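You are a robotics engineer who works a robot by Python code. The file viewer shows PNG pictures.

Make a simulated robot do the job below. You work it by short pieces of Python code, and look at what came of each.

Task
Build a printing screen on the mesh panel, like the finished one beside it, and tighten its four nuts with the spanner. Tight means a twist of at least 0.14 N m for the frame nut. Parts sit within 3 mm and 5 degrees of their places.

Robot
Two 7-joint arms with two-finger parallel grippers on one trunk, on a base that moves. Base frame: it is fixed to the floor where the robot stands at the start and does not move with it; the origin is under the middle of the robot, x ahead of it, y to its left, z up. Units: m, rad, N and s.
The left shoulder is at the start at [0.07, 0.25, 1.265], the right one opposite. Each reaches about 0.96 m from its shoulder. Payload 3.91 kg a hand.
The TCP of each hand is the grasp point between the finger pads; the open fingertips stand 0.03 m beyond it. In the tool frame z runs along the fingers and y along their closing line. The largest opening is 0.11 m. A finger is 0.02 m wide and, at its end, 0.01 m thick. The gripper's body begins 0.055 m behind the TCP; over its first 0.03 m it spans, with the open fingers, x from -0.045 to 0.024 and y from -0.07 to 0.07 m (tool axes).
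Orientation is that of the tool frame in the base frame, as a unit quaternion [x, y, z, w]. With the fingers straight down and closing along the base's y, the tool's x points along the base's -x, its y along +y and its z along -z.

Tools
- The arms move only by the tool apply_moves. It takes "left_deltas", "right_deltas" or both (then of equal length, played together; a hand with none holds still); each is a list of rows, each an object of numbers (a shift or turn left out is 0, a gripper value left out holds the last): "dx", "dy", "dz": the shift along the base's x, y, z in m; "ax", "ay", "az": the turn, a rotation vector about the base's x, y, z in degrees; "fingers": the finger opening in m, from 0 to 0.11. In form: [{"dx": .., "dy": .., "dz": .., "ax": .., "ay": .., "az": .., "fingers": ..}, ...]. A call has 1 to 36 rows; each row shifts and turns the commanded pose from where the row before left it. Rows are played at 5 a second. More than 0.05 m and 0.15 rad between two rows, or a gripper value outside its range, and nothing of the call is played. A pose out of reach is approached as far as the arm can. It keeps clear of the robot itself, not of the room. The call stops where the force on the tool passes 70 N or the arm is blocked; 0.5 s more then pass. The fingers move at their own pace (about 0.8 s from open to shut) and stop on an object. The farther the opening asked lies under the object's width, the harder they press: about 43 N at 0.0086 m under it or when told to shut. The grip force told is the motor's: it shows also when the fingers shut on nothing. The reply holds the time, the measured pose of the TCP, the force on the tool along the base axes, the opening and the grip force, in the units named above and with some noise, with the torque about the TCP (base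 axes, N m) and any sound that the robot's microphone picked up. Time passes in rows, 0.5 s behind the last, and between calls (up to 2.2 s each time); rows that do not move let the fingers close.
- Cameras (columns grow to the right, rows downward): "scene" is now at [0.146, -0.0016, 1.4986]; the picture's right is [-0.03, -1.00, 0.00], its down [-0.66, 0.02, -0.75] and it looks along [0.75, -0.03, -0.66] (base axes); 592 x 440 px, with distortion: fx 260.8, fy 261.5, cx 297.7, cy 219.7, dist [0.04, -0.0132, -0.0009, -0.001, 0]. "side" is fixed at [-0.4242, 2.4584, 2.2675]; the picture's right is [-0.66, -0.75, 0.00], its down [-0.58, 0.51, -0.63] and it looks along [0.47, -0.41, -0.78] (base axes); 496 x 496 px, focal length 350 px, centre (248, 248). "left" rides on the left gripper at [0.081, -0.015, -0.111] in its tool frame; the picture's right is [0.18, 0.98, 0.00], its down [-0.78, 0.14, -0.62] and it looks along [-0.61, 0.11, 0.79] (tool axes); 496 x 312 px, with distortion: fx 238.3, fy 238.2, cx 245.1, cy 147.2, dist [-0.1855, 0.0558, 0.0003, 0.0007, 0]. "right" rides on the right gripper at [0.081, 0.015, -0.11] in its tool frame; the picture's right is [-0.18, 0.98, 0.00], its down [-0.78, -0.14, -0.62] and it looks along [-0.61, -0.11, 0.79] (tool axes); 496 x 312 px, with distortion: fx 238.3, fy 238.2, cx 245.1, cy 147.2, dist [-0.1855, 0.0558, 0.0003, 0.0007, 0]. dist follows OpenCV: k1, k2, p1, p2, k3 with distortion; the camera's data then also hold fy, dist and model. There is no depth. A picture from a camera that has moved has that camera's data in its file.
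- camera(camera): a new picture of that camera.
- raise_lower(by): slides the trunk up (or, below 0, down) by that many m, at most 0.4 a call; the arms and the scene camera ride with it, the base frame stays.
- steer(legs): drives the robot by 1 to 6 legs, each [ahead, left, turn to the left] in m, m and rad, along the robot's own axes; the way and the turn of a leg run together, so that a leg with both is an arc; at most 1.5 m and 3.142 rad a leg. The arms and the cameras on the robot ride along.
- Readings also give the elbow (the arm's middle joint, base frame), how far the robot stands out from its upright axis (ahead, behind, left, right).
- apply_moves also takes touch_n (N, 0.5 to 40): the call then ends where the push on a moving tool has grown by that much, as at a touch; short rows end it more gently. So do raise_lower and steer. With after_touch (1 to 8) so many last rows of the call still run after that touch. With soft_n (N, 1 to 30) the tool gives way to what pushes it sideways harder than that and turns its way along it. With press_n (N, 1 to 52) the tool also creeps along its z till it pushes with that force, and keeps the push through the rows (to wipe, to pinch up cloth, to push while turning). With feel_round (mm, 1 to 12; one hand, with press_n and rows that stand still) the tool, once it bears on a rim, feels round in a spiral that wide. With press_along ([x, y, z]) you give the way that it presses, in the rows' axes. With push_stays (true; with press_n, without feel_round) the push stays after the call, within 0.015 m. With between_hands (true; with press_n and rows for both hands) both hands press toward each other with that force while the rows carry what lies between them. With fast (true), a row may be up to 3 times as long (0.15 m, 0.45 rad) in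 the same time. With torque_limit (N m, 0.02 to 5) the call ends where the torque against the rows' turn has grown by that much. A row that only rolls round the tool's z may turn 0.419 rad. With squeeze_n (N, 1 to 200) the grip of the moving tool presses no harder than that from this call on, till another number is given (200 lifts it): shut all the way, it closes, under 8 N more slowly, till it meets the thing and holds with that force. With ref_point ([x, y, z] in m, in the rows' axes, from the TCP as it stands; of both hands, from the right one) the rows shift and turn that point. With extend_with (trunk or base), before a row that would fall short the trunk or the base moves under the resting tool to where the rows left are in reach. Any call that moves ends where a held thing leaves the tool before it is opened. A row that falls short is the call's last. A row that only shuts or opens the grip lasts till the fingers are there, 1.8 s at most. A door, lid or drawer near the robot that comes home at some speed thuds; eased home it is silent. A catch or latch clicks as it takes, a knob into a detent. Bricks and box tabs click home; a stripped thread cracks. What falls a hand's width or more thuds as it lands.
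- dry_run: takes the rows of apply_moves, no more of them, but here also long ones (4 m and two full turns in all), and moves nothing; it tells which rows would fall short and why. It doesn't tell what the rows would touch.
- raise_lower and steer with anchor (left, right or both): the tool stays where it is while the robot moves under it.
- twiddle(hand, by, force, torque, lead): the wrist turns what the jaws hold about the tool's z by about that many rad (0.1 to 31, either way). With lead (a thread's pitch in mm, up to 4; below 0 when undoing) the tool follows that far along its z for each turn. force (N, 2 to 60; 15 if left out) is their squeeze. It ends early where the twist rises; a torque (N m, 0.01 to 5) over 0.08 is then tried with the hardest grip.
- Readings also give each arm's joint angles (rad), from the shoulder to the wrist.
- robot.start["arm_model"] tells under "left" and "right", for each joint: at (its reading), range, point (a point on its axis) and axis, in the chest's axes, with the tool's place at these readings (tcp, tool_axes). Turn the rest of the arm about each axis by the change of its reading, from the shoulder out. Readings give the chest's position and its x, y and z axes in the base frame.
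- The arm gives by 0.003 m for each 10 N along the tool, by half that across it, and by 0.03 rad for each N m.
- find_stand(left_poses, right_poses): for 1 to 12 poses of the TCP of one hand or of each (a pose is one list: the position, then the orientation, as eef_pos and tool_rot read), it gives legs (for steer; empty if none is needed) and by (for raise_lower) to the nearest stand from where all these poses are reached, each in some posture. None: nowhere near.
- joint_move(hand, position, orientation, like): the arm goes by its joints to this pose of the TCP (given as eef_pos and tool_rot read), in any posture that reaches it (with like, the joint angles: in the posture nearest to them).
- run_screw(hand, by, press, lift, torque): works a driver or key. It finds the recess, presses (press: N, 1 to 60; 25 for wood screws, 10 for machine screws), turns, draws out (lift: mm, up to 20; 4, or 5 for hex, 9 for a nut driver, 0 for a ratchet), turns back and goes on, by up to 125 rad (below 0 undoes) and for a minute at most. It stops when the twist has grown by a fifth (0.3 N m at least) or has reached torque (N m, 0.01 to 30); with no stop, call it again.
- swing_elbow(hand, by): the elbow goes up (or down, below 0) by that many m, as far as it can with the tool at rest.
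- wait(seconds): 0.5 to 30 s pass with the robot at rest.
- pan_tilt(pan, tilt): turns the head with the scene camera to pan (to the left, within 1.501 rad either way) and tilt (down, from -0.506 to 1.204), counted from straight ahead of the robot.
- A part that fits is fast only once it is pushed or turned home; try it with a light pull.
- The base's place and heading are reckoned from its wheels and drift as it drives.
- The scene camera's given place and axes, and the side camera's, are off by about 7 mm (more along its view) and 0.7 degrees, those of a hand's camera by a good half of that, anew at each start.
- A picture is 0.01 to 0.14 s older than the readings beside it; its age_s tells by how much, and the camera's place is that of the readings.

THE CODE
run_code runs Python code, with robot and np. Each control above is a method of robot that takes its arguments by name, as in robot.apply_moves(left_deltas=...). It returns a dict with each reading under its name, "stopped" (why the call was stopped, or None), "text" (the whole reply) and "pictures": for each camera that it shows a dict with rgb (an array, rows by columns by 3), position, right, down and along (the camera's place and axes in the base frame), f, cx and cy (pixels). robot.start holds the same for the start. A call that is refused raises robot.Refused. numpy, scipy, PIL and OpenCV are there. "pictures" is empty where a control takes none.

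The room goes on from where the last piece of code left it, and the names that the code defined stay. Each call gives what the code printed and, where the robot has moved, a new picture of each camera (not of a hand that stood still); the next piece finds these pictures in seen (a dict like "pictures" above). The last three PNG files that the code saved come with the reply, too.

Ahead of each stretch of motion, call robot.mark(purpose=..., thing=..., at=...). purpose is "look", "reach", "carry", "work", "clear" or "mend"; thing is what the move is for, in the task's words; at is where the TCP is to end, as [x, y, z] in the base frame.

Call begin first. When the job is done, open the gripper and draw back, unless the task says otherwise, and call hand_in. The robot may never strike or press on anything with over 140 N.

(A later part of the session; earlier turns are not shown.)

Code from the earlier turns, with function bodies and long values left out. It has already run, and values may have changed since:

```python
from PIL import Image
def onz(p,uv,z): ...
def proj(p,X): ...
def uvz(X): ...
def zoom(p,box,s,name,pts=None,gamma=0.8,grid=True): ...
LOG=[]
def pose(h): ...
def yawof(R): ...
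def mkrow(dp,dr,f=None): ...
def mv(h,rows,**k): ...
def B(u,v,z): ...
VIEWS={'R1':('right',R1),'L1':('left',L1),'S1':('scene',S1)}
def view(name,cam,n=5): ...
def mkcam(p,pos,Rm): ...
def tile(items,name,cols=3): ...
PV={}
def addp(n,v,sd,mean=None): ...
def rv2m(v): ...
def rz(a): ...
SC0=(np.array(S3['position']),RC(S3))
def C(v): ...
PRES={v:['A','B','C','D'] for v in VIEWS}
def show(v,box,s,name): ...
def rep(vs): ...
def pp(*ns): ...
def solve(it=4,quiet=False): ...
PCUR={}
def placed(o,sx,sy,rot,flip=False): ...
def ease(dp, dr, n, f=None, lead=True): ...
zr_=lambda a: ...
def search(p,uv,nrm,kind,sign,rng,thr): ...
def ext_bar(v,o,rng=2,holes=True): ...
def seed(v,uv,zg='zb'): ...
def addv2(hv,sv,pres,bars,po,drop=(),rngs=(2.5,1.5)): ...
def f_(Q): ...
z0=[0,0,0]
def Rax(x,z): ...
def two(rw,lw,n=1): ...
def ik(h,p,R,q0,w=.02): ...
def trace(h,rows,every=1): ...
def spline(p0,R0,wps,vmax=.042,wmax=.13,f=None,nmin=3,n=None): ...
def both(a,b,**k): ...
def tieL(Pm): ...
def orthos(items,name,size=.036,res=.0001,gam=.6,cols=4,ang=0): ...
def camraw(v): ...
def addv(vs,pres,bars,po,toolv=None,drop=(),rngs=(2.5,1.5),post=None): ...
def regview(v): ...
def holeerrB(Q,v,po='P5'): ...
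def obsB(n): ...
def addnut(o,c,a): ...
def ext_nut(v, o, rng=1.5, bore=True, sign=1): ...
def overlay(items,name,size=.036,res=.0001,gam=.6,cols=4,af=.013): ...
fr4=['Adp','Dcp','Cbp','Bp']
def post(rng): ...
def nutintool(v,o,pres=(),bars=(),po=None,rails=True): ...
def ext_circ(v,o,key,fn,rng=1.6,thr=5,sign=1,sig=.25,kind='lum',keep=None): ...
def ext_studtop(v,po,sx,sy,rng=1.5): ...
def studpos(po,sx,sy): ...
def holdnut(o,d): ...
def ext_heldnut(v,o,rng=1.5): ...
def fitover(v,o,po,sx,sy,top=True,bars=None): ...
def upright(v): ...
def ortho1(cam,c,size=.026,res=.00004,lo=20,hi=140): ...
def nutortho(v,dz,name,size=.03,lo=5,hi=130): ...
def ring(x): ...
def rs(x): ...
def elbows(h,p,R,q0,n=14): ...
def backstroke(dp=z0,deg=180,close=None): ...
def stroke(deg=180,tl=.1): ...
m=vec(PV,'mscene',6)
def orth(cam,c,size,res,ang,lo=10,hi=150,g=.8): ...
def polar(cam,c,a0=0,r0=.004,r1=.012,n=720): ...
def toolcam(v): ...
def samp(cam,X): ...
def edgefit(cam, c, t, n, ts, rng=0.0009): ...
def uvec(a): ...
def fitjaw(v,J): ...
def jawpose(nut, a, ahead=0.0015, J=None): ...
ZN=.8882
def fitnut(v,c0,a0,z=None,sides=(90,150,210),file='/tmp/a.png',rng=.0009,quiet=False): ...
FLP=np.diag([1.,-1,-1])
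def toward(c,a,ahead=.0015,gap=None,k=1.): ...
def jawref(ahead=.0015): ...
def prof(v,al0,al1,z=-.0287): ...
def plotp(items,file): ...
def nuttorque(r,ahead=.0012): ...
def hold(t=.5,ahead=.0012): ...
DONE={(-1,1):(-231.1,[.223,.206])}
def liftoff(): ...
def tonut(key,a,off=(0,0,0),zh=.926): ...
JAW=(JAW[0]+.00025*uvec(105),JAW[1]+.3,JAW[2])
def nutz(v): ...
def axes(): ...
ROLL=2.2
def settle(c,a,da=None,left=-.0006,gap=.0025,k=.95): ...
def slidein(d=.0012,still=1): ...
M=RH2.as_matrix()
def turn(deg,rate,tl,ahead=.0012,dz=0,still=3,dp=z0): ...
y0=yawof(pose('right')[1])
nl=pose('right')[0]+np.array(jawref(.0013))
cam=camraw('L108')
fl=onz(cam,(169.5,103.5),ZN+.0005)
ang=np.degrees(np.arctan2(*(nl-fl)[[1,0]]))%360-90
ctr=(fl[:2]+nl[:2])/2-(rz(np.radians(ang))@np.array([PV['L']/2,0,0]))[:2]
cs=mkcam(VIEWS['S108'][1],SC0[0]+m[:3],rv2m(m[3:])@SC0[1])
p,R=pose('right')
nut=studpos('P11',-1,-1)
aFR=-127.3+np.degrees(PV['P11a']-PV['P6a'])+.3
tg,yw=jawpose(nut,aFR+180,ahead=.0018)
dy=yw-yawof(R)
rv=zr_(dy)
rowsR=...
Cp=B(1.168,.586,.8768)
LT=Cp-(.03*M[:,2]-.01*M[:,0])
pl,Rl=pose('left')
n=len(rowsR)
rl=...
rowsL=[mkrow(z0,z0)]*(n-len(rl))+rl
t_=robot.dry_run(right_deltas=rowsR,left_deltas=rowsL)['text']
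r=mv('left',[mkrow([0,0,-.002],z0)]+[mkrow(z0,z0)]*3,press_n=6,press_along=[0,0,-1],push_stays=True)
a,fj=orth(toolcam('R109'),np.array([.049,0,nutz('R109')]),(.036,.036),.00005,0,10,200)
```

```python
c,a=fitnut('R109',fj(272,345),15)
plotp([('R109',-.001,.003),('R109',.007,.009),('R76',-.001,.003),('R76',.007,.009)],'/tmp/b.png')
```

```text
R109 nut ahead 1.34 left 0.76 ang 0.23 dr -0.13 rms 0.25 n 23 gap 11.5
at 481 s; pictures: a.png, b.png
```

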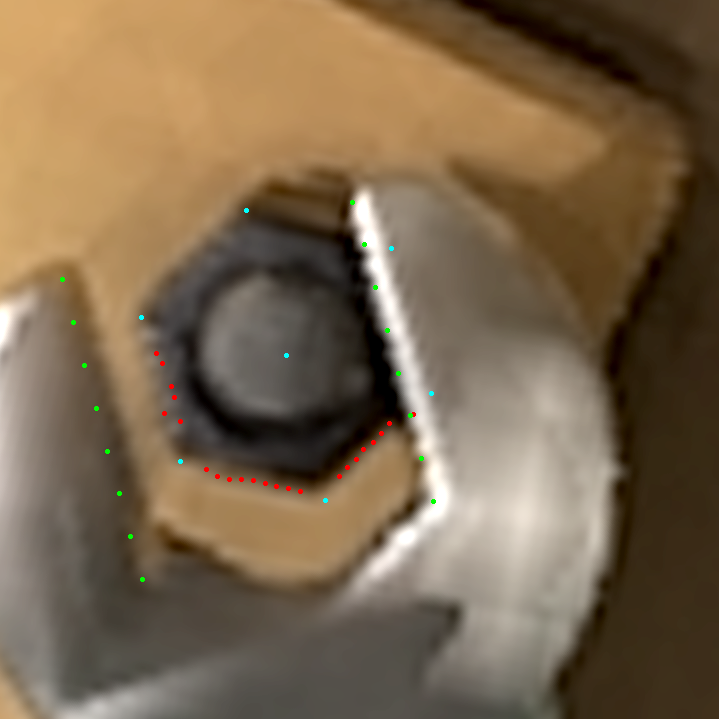

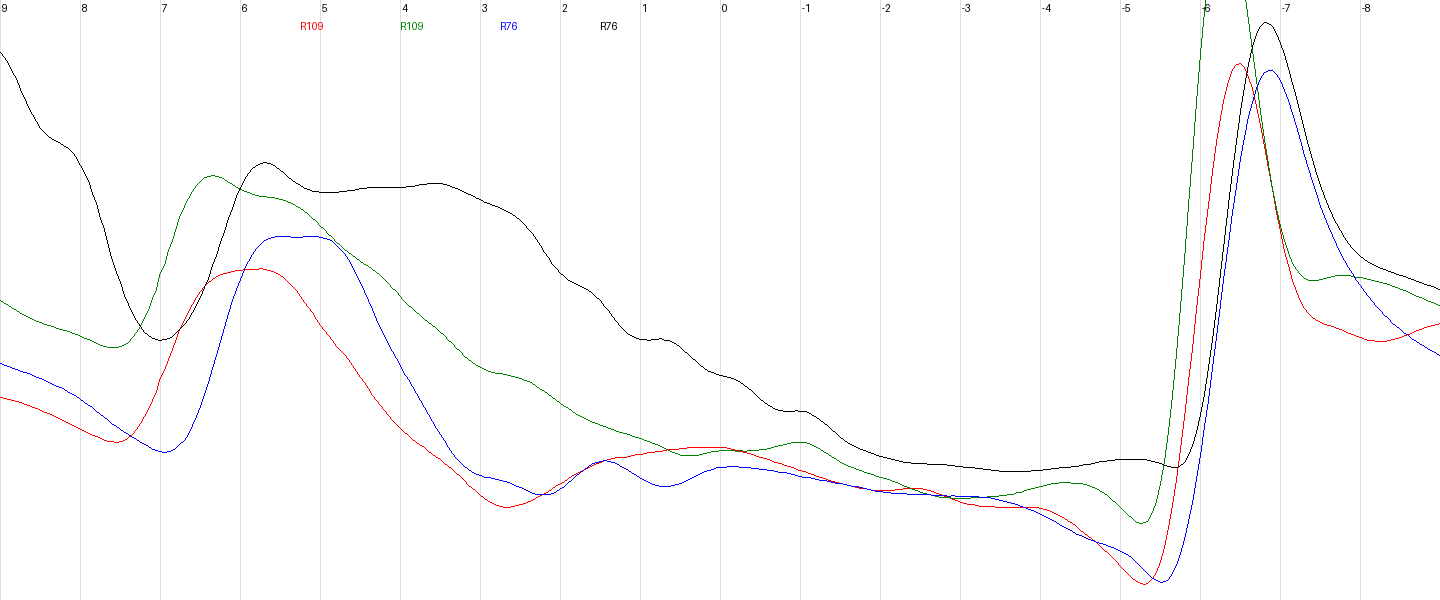

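```python
JAW=(JAW[0]+.00022*uvec(105),JAW[1]+.25,JAW[2])
c=fj(280,346);robot.mark(purpose='carry',thing='spanner',at=[float(tg[0]),float(tg[1]),.910])
r=settle(c,JAW[1],da=0,gap=.003,k=.9,left=-.0008);print(r['left_contact_force'])
v=view('R110','right',n=16);c,a=fitnut('R110',JAW[0]+.0016*uvec(15)-.0008*uvec(105),15,sides=(90,150),rng=.0011)
plotp([('R110',-.001,.003),('R110',.007,.009),('R89',-.001,.003)],'/tmp/b.png')
```

```text
[-0.0008  0.0013 -0.0085] 0
right t 481.7 pos [1.1206 0.5256 0.9195] yaw -153.66 z [ 0.0253 -0.029  -0.9993] F [-0.9, 0.2, 0.0] T [0.02, -0.03, 0.01] w 0.0135 g 43.1 j [1.272, 0.485, -1.62, 1.843, -1.906, 1.491, 1.098] elb [1.0913, 0.1638, 1.1565] STOP None
["right joints allow a turn about the tool's z of: [2.269, -4.189]"]
[-0.8, 1.3, 6.2]
R110 nut ahead 2.55 left -0.78 ang 0.21 dr -0.00 rms 0.06 n 18 gap 3.0
at 482 s; pictures: scene, right, side, a.png, b.png
```

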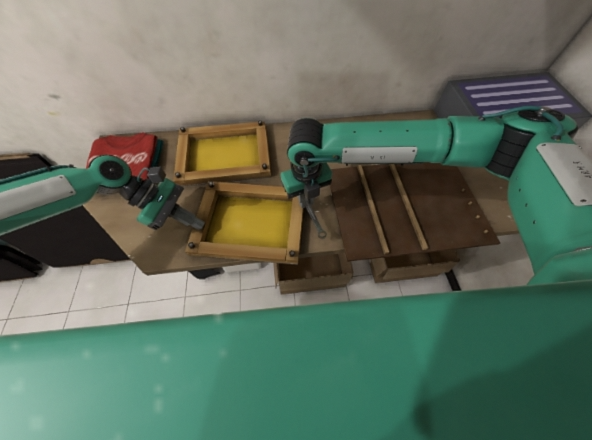

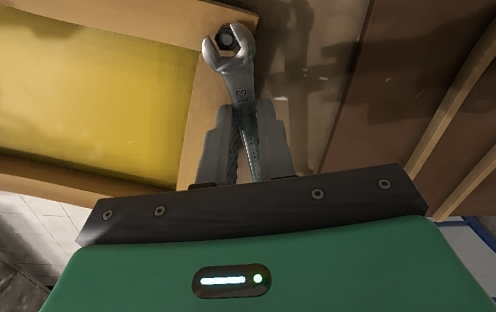

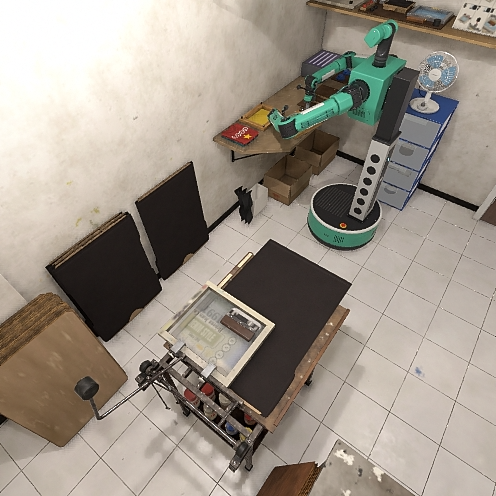

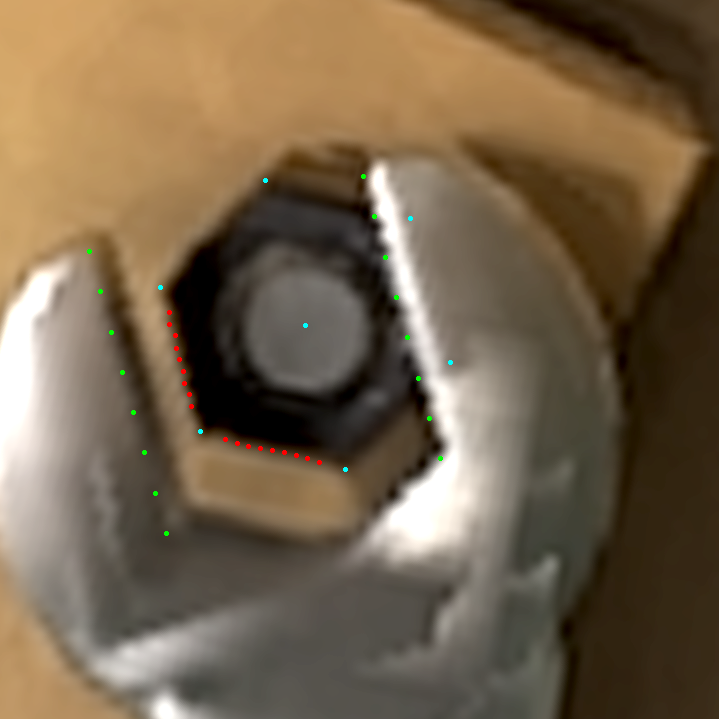

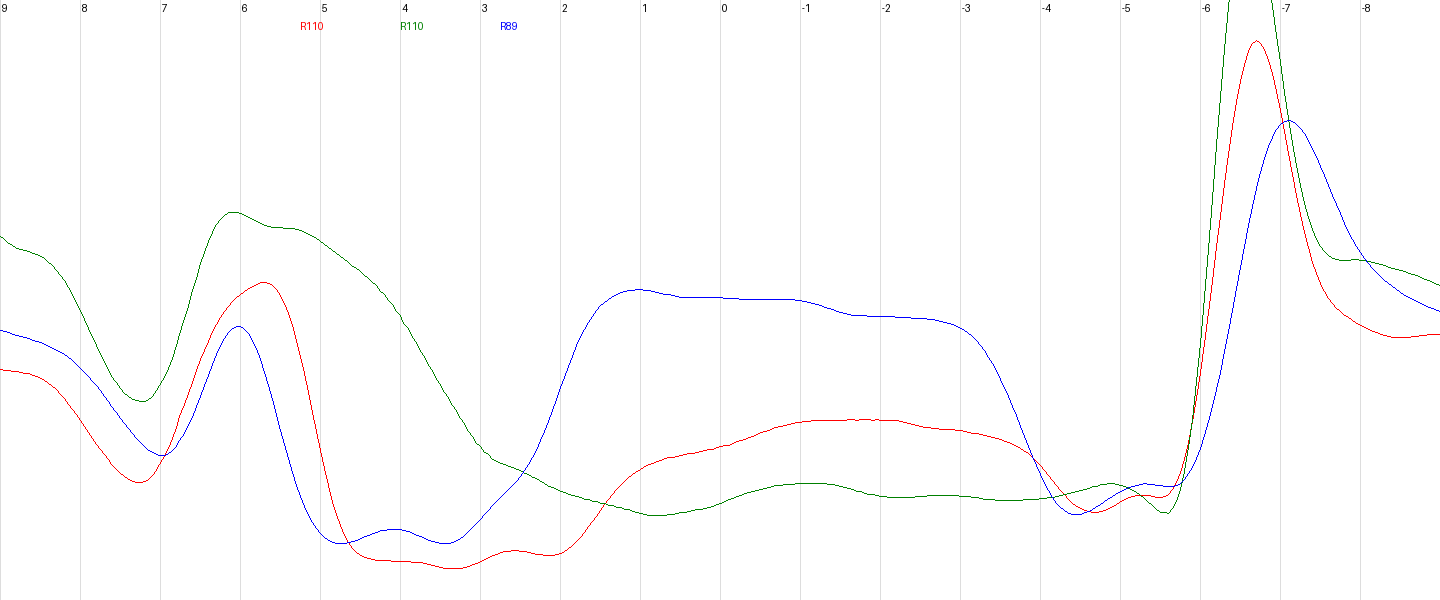

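```python
ax_,lf=axes()
rows=[mkrow(ax_*.0006+[0,0,-.0015],z0)]+[mkrow(z0,z0)]*2+[mkrow(-lf*.00033,z0)]*4+[mkrow(z0,ax_*ROLL/2)]*2+[mkrow(z0,z0)]*1
r=mv('right',rows,press_n=2.5,push_stays=True,ref_point=jawref(.0015));print(r['left_contact_force'])
v=view('R111','right',n=16);c,a=fitnut('R111',JAW[0]+.0018*uvec(15),15,sides=(90,150),rng=.0007)
plotp([('R111',-.001,.003),('R111',.007,.009),('R89',-.001,.003)],'/tmp/b.png')
```

```text
right t 483.9 pos [1.1228 0.5264 0.9149] yaw -153.29 z [-0.0024  0.0015 -1.    ] F [-1.4, 2.7, -0.4] T [0.08, 0.01, 0.11] w 0.0135 g 43.1 j [1.258, 0.503, -1.606, 1.831, -1.885, 1.461, 1.059] elb [1.083, 0.1589, 1.1517] STOP None
["right joints allow a turn about the tool's z of: [2.269, -4.014]"]
[-0.8, 0.8, 5.1]
R111 nut ahead 1.56 left -0.26 ang -1.54 dr 0.00 rms 0.08 n 18 gap -2.1
at 484 s; pictures: scene, right, side, a.png, b.png
```

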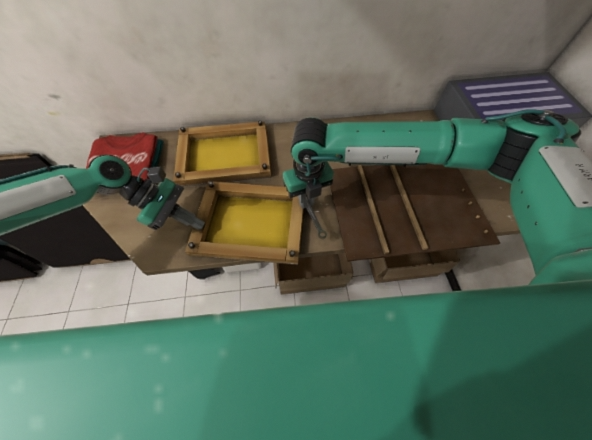

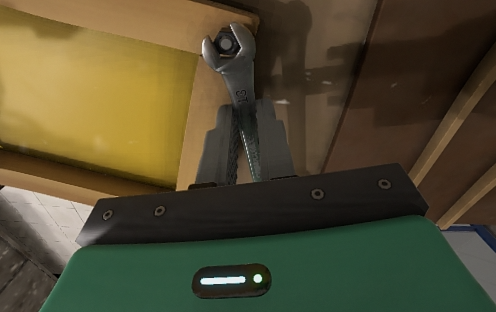

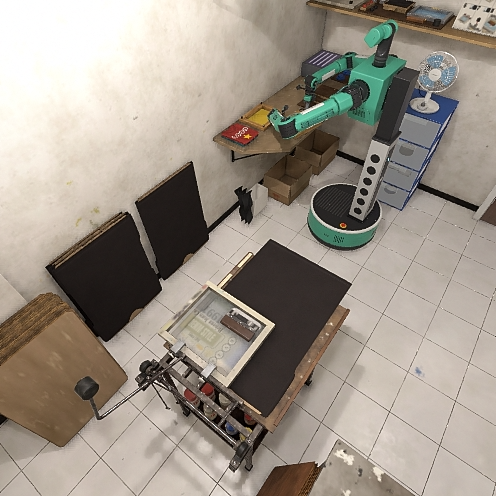

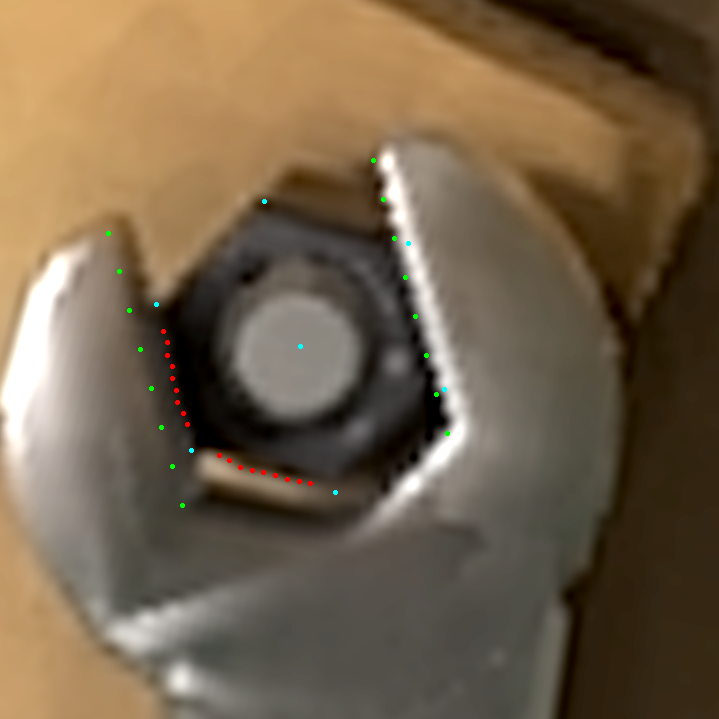

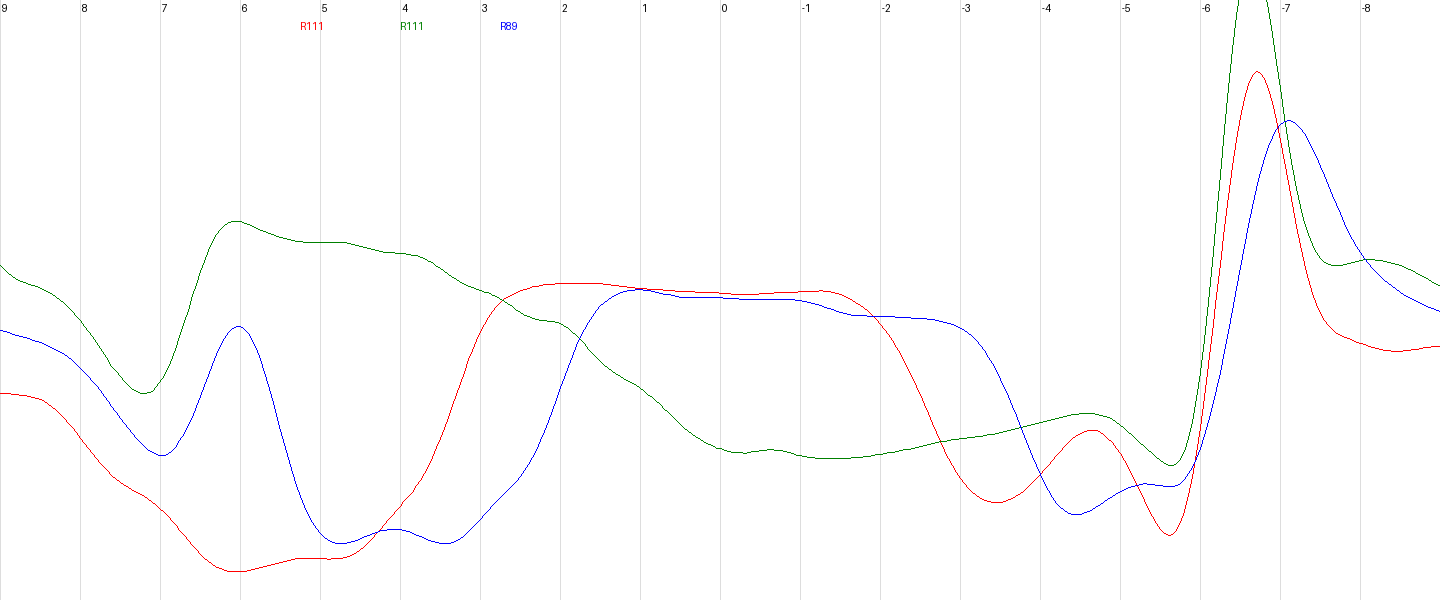

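```python
ax_,lf=axes()
r=mv('right',[mkrow(lf*.0002+[0,0,-.0008],z0)]*2,press_n=2,push_stays=True);print(r['left_contact_force'])
v=view('R112','right',n=16);c,a=fitnut('R112',JAW[0]+.0018*uvec(15),15,sides=(90,150),rng=.0007)
```

```text
right t 484.8 pos [1.1229 0.5253 0.9104] yaw -153.29 z [-0.0024  0.0015 -1.    ] F [-0.9, 1.3, -1.1] T [0.01, 0.02, 0.04] w 0.0135 g 42.8 j [1.253, 0.501, -1.609, 1.827, -1.89, 1.456, 1.061] elb [1.0814, 0.157, 1.1518] STOP None
["right joints allow a turn about the tool's z of: [2.269, -4.014]"]
[-0.9, 1.1, 5.9]
R112 nut ahead 1.71 left -0.65 ang -1.09 dr -0.00 rms 0.07 n 18 gap -6.6
at 485 s; pictures: scene, right, side, a.png
```

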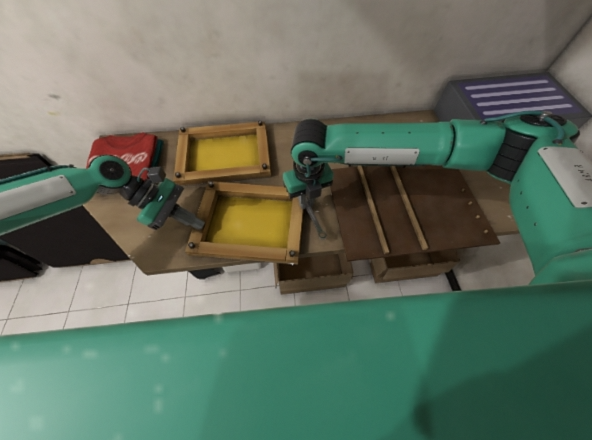

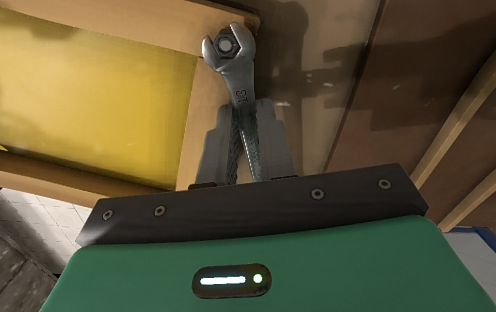

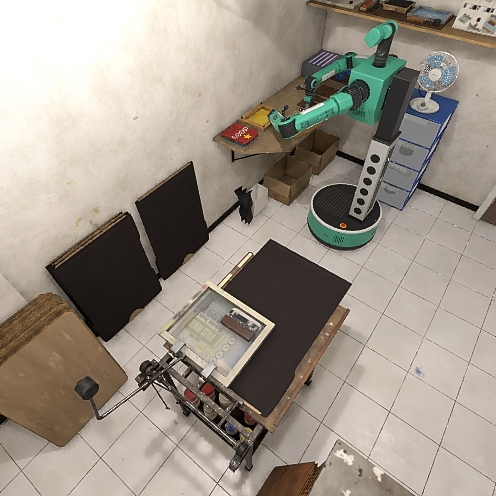

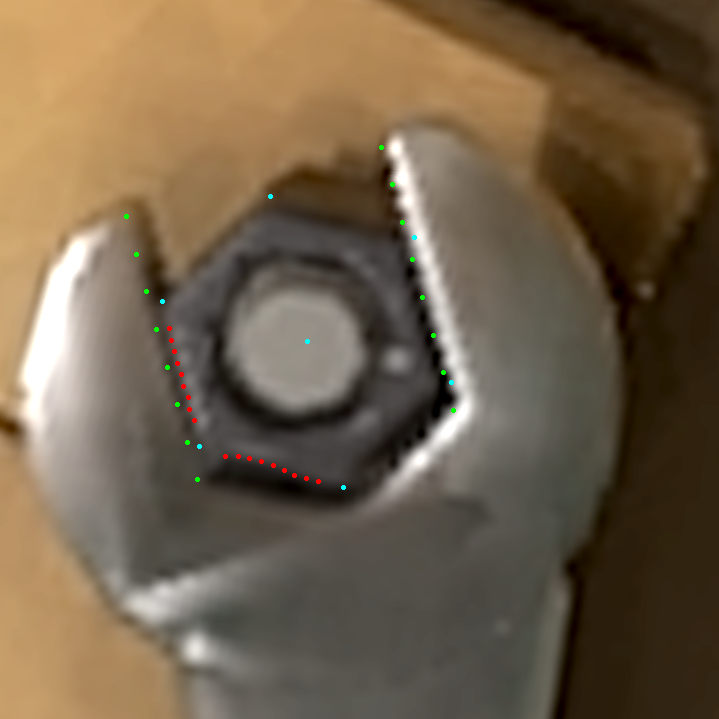

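```python
pl,Rl=pose('left');Ml=Rl.as_matrix();piv=pl+.03*Ml[:,2]-.01*Ml[:,0];print(uvz(piv))
nut=pose('right')[0]+np.array(jawref(.0012));piv[2]=nut[2]
n=12;w=np.ones(n);w[[0,-1]]=.5;w/=w.sum();sw=np.r_[0,np.cumsum(w)]
P_=np.array([piv+rz(np.radians(11.2*x))@(nut-piv) for x in sw]);print(uvz(P_[0]),uvz(P_[-1]))
rows=[mkrow(d_,[0,0,-32*x]) for d_,x in zip(np.diff(P_,axis=0),w)]
robot.mark(purpose='mend',thing='printing screen',at=[float(x) for x in P_[-1]+[-.05,0,.026]])
r=mv('right',rows,ref_point=jawref(.0012));nuttorque(r);print(r['left_contact_force'])
v=view('R113','right',n=12);s=view('S113','scene',n=6);l=view('L113','left',n=6)
c,a=fitnut('R113',JAW[0]+.001*uvec(15),15,sides=(90,150),rng=.0007)
```

```text
[1.166  0.5854 0.8763]
[1.249  0.3178 0.8841] [1.2994 0.339  0.8841]
right t 487.8 pos [1.1612 0.5822 0.9099] yaw -183.44 z [-0.0022 -0.0079 -1.    ] F [-5.3, -3.7, -2.3] T [-0.09, 0.09, 1.3] w 0.0185 g 43.7 j [1.23, 0.344, -1.541, 1.606, -1.897, 1.504, 1.504] elb [1.0958, 0.219, 1.135] STOP None
["right joints allow a turn about the tool's z of: [1.745, -4.538]"]
  yaw -183.44 nut twist 1.483 (with mean force 1.483) [-5.3 -3.7 -2.3] [-5.3 -3.7 -2.3] [-0.09  0.09  1.3 ]
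[0.0, 0.3, 0.5]
R113 nut ahead 1.39 left -1.35 ang 10.20 dr 0.00 rms 0.12 n 15 gap -7.1
at 488 s; pictures: scene, right, left, side, a.png
```

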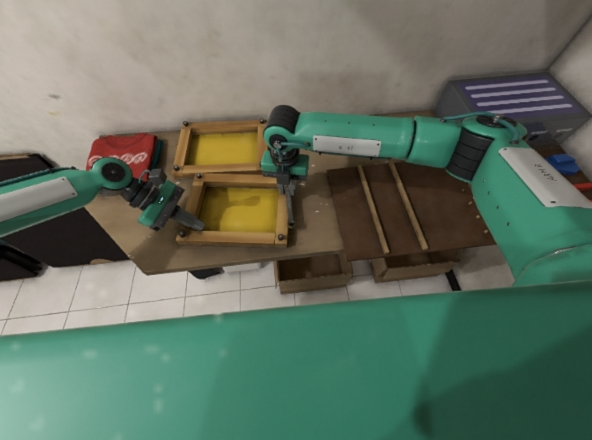

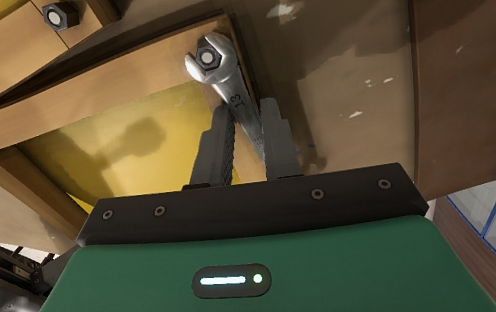

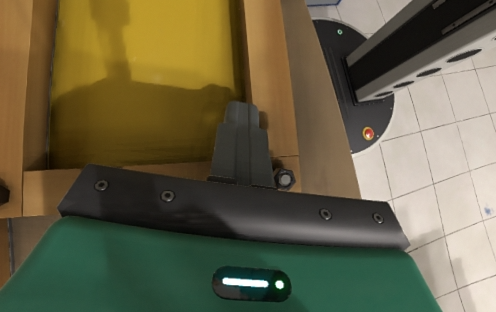

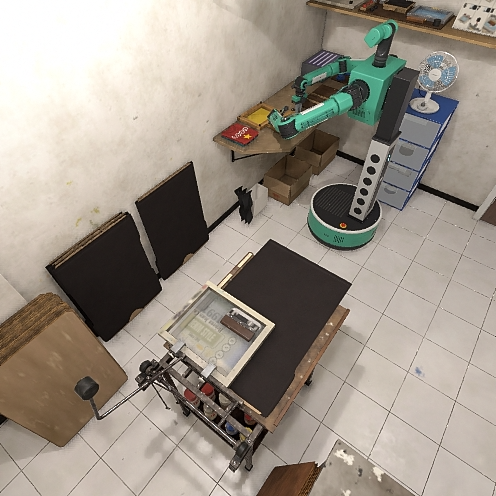

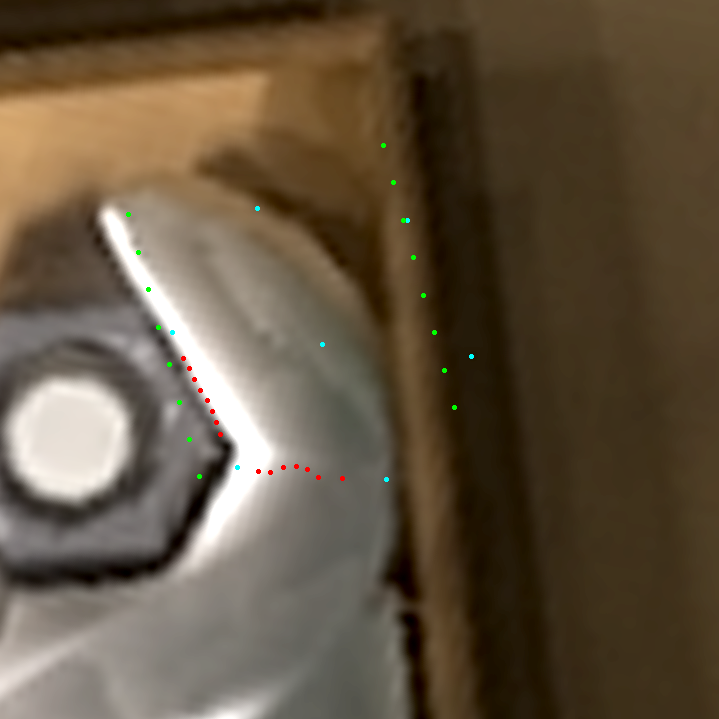

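```python
print(r['text'])
s=view('S113','scene',n=20);l=view('L113','left',n=16);v=view('R113','right',n=16)
f=tile([(VIEWS[n][1],(160,110,340,280),5) for n in('S109','S113')],'/tmp/a.png',cols=2)
zoom(v,(0,0,496,220),3,'/tmp/b.png');zoom(l,(0,0,400,260),3,'/tmp/c.png')
```

```text
time: 487.8
left_eef_pos: [1.0354, 0.8109, 0.8997]
left_tool_rot: [-0.6, 0.702, -0.249, -0.292]
left_contact_force: [0.0, 0.3, 0.5]
left_still pressing with: 6
left_torque: [-0.01, 0.0, -0.01]
left_width: 0.0
left_grip_force: 32.9
left_joint angles: [1.082, 1.056, -1.548, 1.794, 2.075, -1.009, 1.648]
left_elbow: [0.7567, 1.1287, 1.1614]
right_eef_pos: [1.1612, 0.5822, 0.9099]
right_tool_rot: [1.0, -0.03, -0.001, 0.004]
right_contact_force: [-5.3, -3.7, -2.3]
right_torque: [-0.09, 0.09, 1.3]
right_width: 0.0185
right_grip_force: 43.7
right_joint angles: [1.23, 0.344, -1.541, 1.606, -1.897, 1.504, 1.504]
right_elbow: [1.0958, 0.219, 1.135]
right joints allow a turn about the tool's z of: [1.745, -4.538]
trunk travel left (down, up): [-0.698, 0.242]
robot x, y, heading: [0.6065, 0.5044, 0.177]
stands out: [0.665, 0.29, 0.663, 0.431]
chest position: [0.6094, 0.5055, 1.2627]
chest axes: [[0.9848, 0.1737, -0.0033], [-0.1737, 0.9848, -0.0008], [0.0031, 0.0014, 1.0]]
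head pan, tilt: [-0.099, 1.03]
at 488 s; pictures: a.png, b.png, c.png
```

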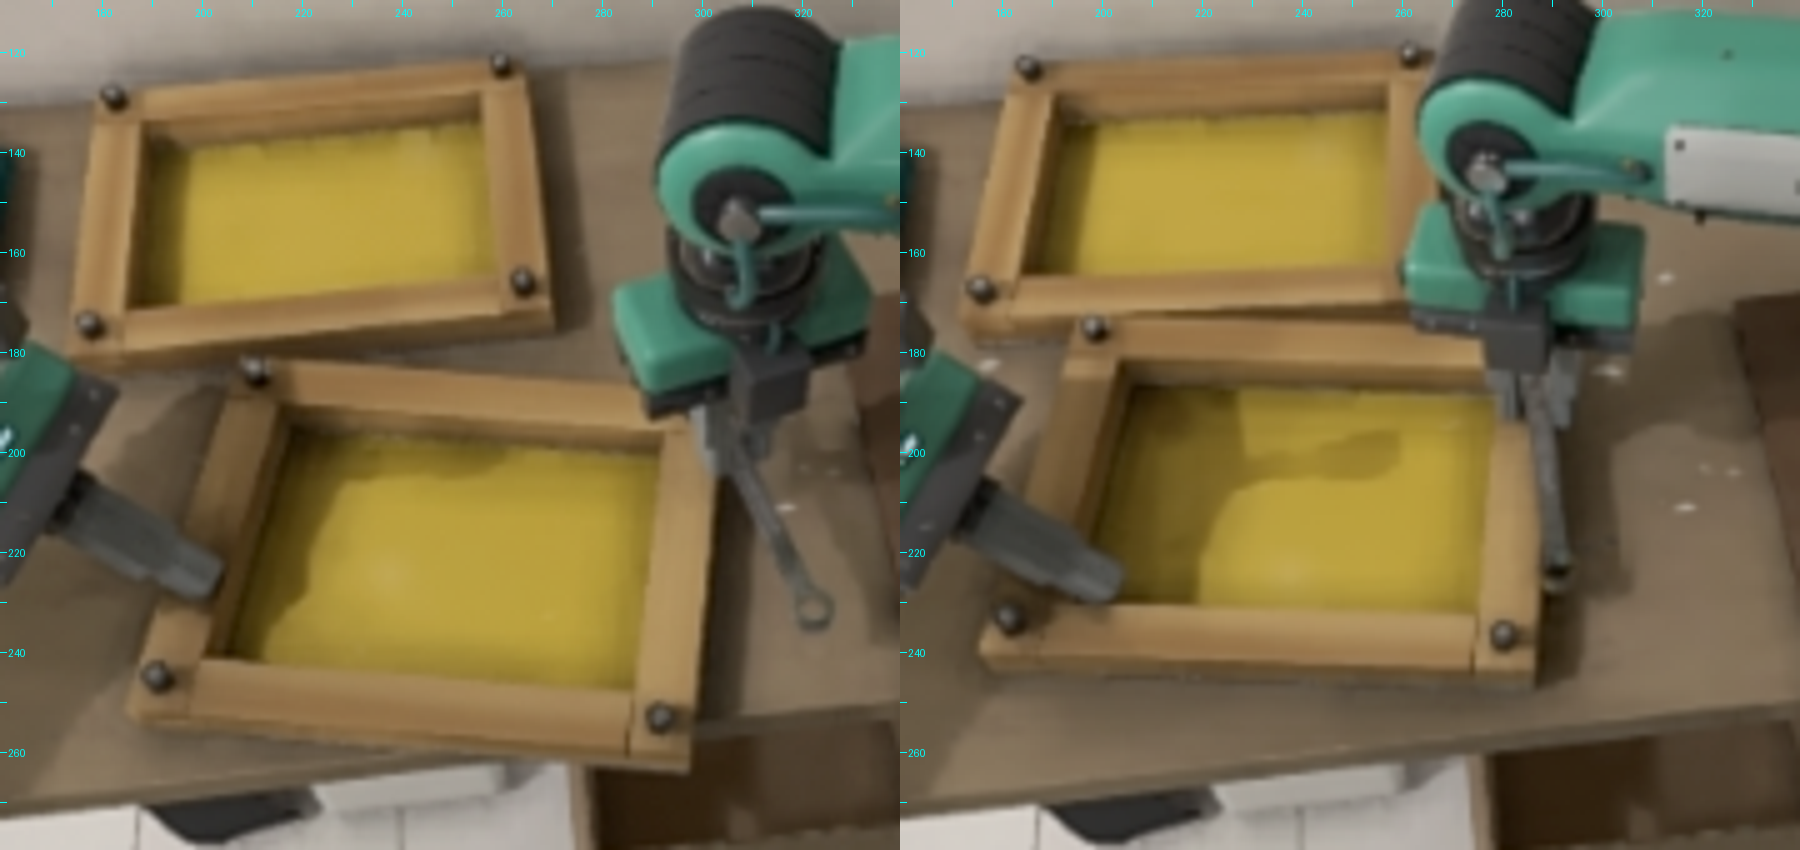

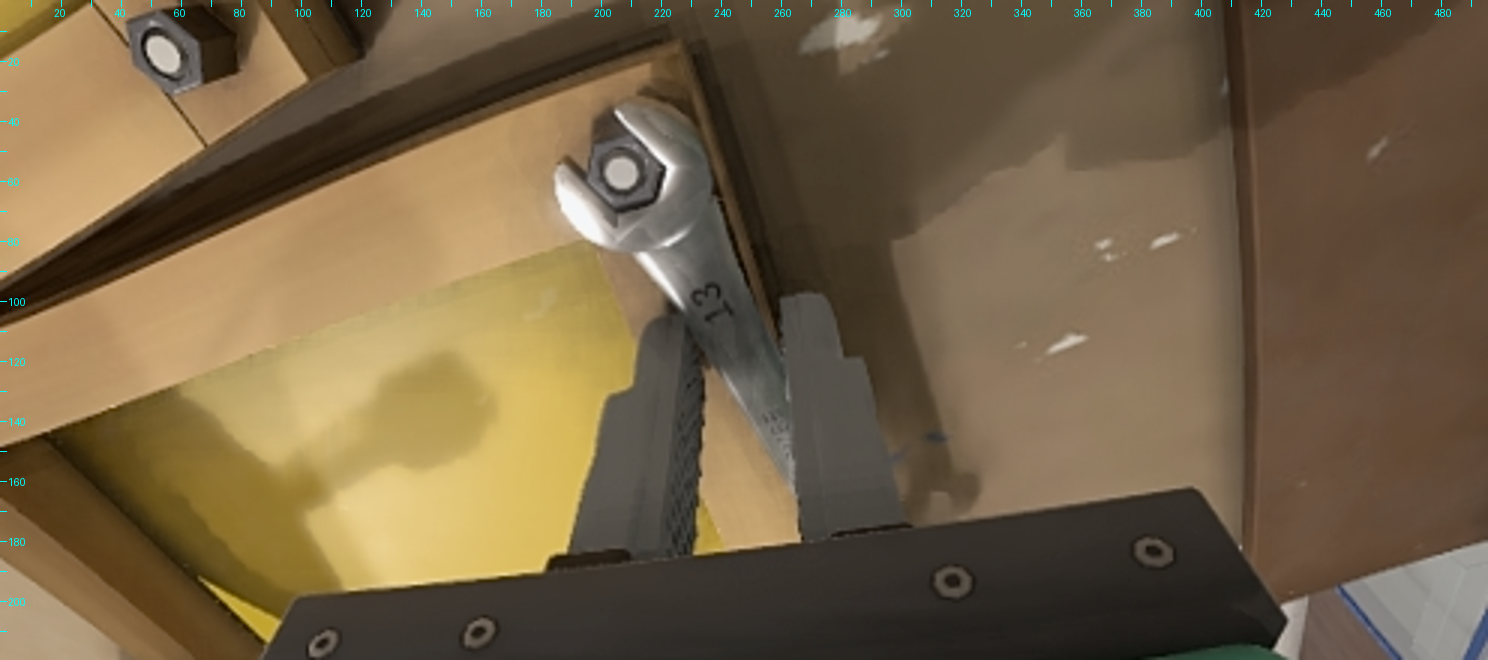

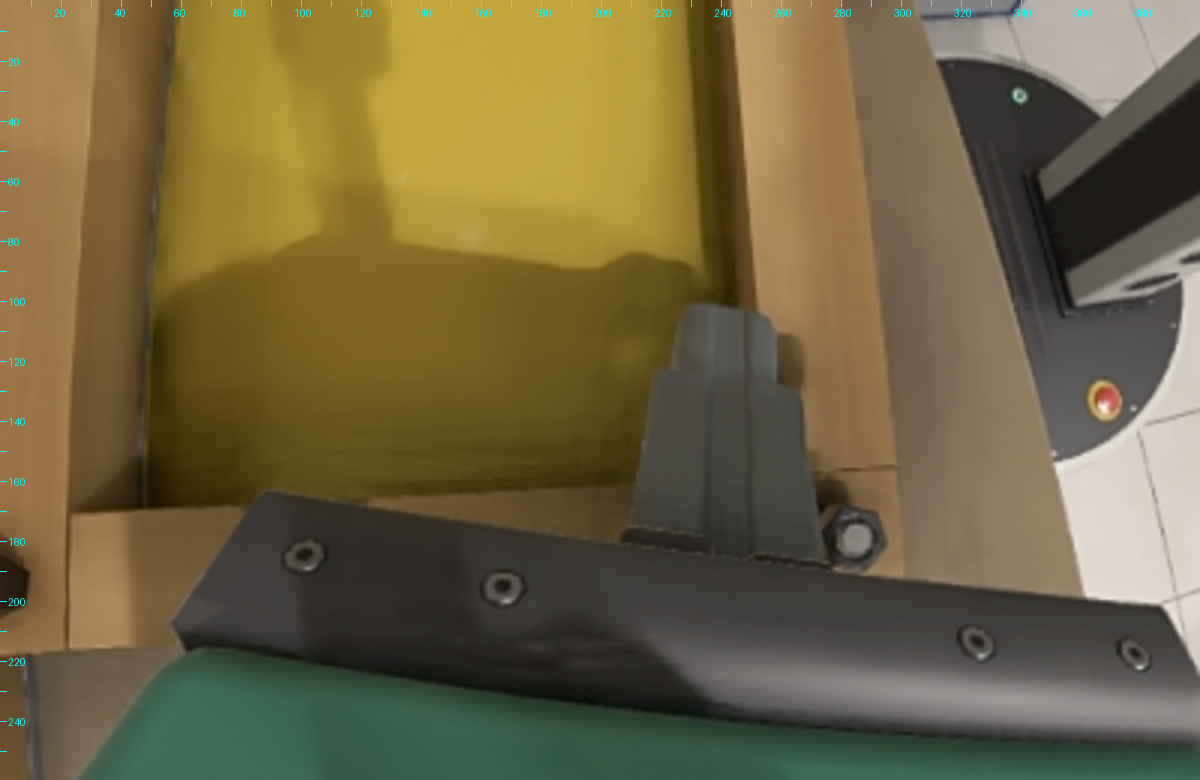

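```python
robot.mark(purpose='mend',thing='spanner',at=[float(x) for x in pose('right')[0]])
rowsR=[mkrow(z0,[0,0,x]) for x in(3,4,4,3,2)]
rowsL=[mkrow([0,0,x],z0) for x in(.004,.008,.008,.006,.004)]
r=both(rowsR,rowsL);nuttorque(r)
s=view('S114','scene',n=16);l=view('L114','left',n=12);v=view('R114','right',n=12)
f=tile([(VIEWS[n][1],(160,110,340,280),5) for n in('S113','S114')],'/tmp/a.png',cols=2)
a,fj=orth(toolcam('R114'),np.array([.049,0,nutz('R114')]),(.036,.036),.00005,0,10,200);a.save('/tmp/b.png')
```

```text
right t 489.3 pos [1.1612 0.5825 0.9098] yaw -169.67 z [ 0.0058  0.0025 -1.    ] F [0.2, -2.7, 0.4] T [-0.08, 0.08, 0.2] w 0.0138 g 43.1 j [1.244, 0.349, -1.56, 1.614, -1.888, 1.48, 1.269] elb [1.0947, 0.2171, 1.1397] STOP None
["left joints allow a turn about the tool's z of: [4.712, -1.396]", "right joints allow a turn about the tool's z of: [2.094, -4.189]"]
left t 489.3 pos [1.0342 0.8124 0.9269] yaw 81.02 z [-0.1112 -0.6999 -0.7055] F [0.5, -0.1, -0.2] T [-0.02, 0.01, 0.03] w 0.0 g 33.3 j [1.114, 1.082, -1.525, 1.838, 2.08, -1.04, 1.693] elb [0.752, 1.1326, 1.1729] STOP None
["left joints allow a turn about the tool's z of: [4.712, -1.396]", "right joints allow a turn about the tool's z of: [2.094, -4.189]"]
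  yaw -169.67 nut twist 0.332 (with mean force 0.332) [ 0.2 -2.7  0.4] [ 0.2 -2.7  0.4] [-0.08  0.08  0.2 ]
at 489 s; pictures: scene, right, left, side, t.png, a.png, b.png
```

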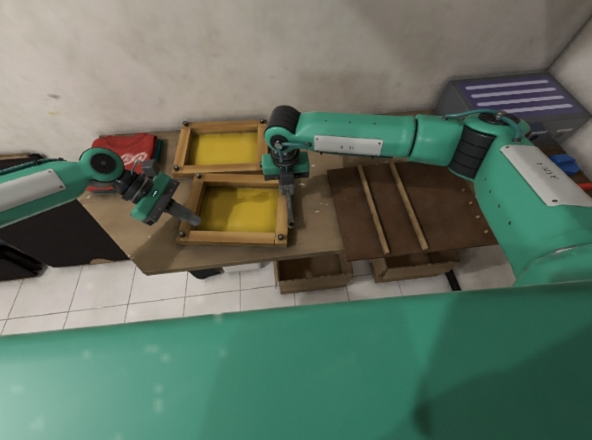

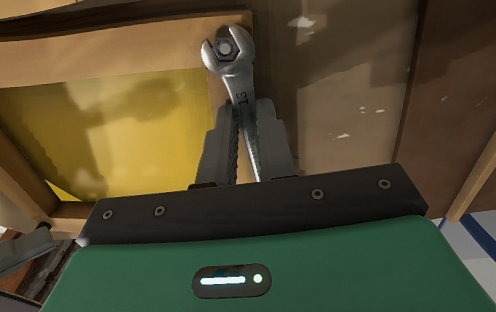

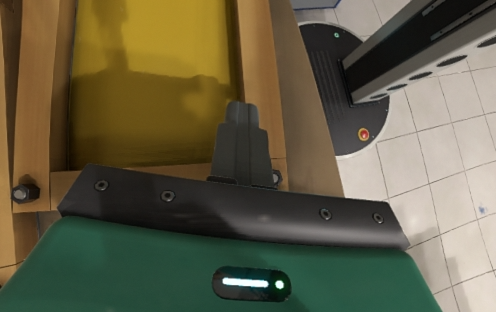

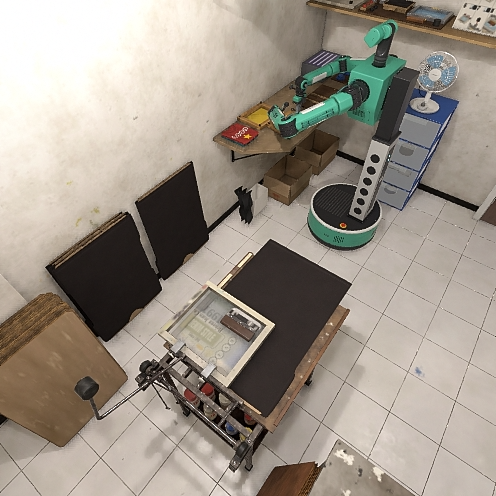

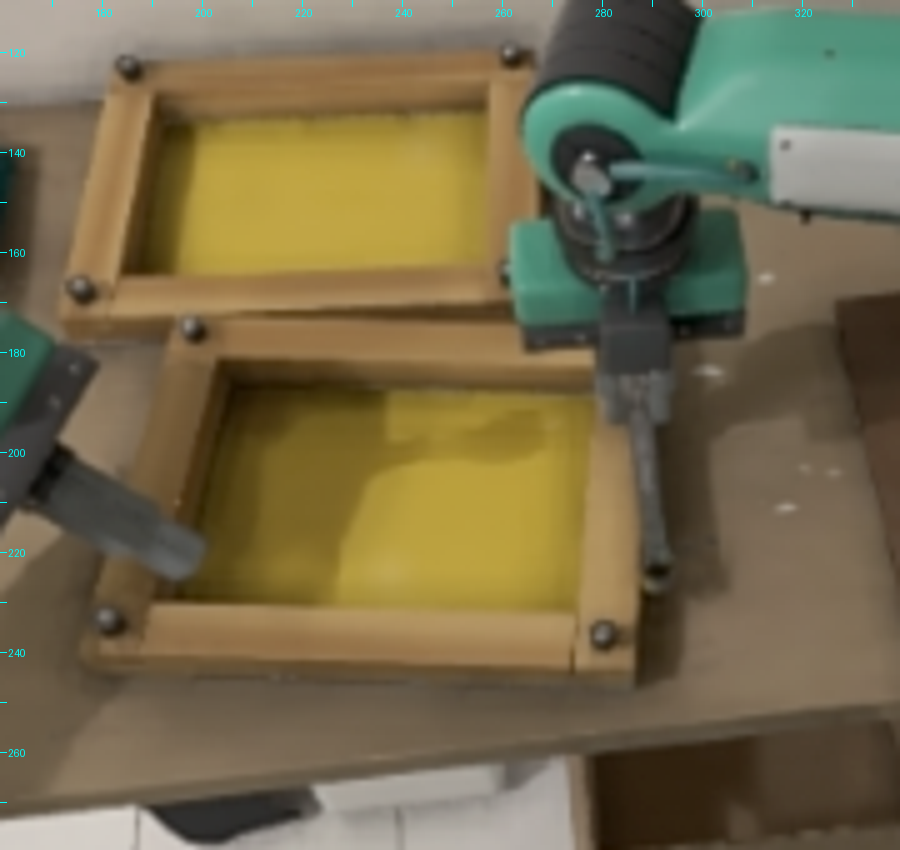

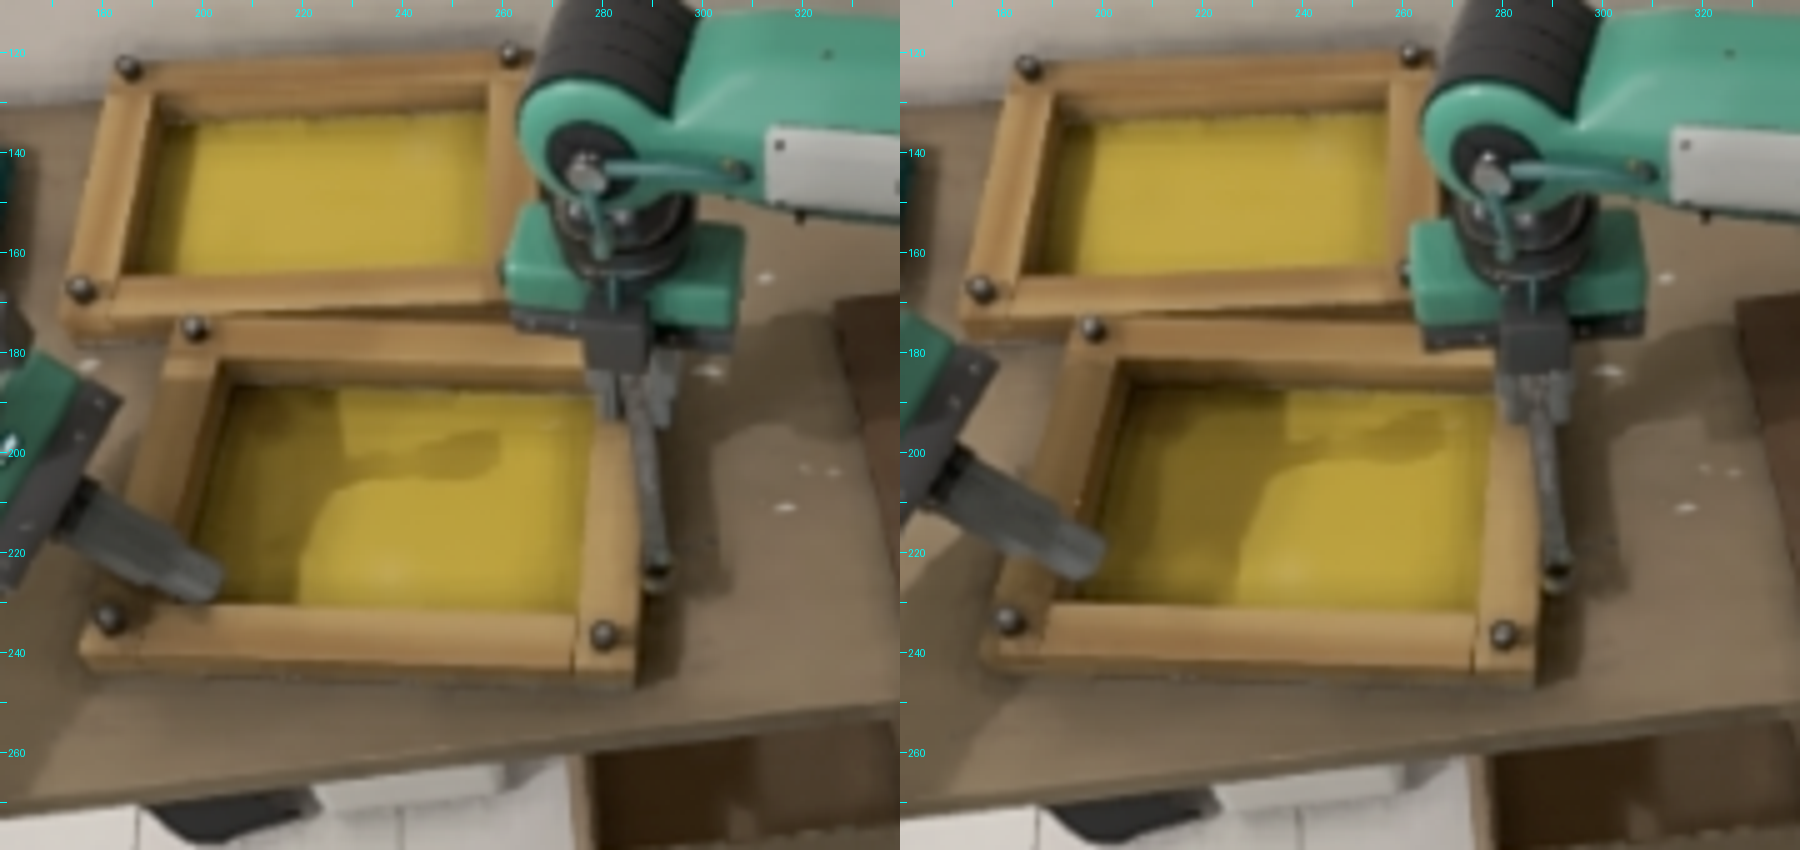

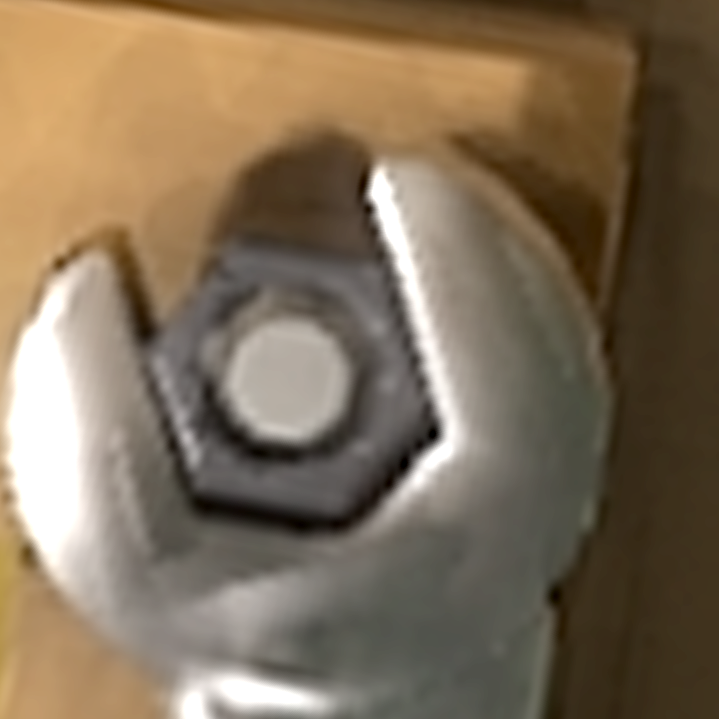

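```python
def scam(n):
    p_=VIEWS[n][1];return mkcam(p_,np.array(p_['position'])+m[:3],rv2m(m[3:])@SC0[1])
print(VIEWS['S114'][1]['position'],SC0[0],VIEWS['S109'][1]['position'])
cs=mkcam(VIEWS['S114'][1],SC0[0]+m[:3],rv2m(m[3:])@SC0[1])
for nm,q in dict(NL=(181.3,233.3),NR=(280.3,236),FL=(197.7,174.7),mNL=(175.5,166.7),mFL=(185.3,122.5),mFR=(261.7,120.2)).items(): print(nm,uvz(onz(cs,q,ZN)))
for nm,q in dict(mNL=(177.7,173.7),mFL=(182.7,128.3),mFR=(259.7,122.0),mNR=(264.2,165.3)).items(): print('before',nm,uvz(onz(cs,q,ZN)))
R=pose('right')[1].as_matrix()@FLP;p=pose('right')[0]
cn=fj(287,380);FRp=p+R@cn;print('FR',uvz(FRp),cn)
ring0=FRp+R@(-.1512*uvec(2.3)+.0023*uvec(-90));print('ring if level',uvz(ring0))
pts=[np.r_[ring0[:2],z] for z in(.888,.878,.868)]
zoom(VIEWS['S114'][1],(270,180,310,250),14,'/tmp/a.png',pts=proj(cs,np.array(pts)))
b,fb=orth(toolcam('R114'),np.array([0.0,0,-.0235]),(.05,.14),.00012,90,10,220);b2,_=orth(toolcam('R75'),np.array([0.0,0,-.0235]),(.05,.14),.00012,90,10,220)
o=Image.new('RGB',(b.width,b.height*2));o.paste(b,(0,0));o.paste(b2,(0,b.height));o.save('/tmp/b.png')
```

```text
[0.7308 0.5208 1.4715] [0.7304 0.5195 1.4738] [0.73   0.5202 1.4717]
NL [1.1459 0.6256 0.8882]
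NR [1.1111 0.3789 0.8882]
FL [1.3334 0.6002 0.8882]
mNL [1.3703 0.6663 0.8882]
mFL [1.5595 0.6566 0.8882]
mFR [1.5466 0.4075 0.8882]
before mNL [1.3429 0.657  0.8882]
before mFL [1.5325 0.6622 0.8882]
before mFR [1.5385 0.4144 0.8882]
before mNR [1.3494 0.4085 0.8882]
FR [1.2992 0.3533 0.8882] [ 0.048   0.0036 -0.0219]
ring if level [1.148  0.3467 0.8873]
at 489 s; pictures: a.png, b.png
```

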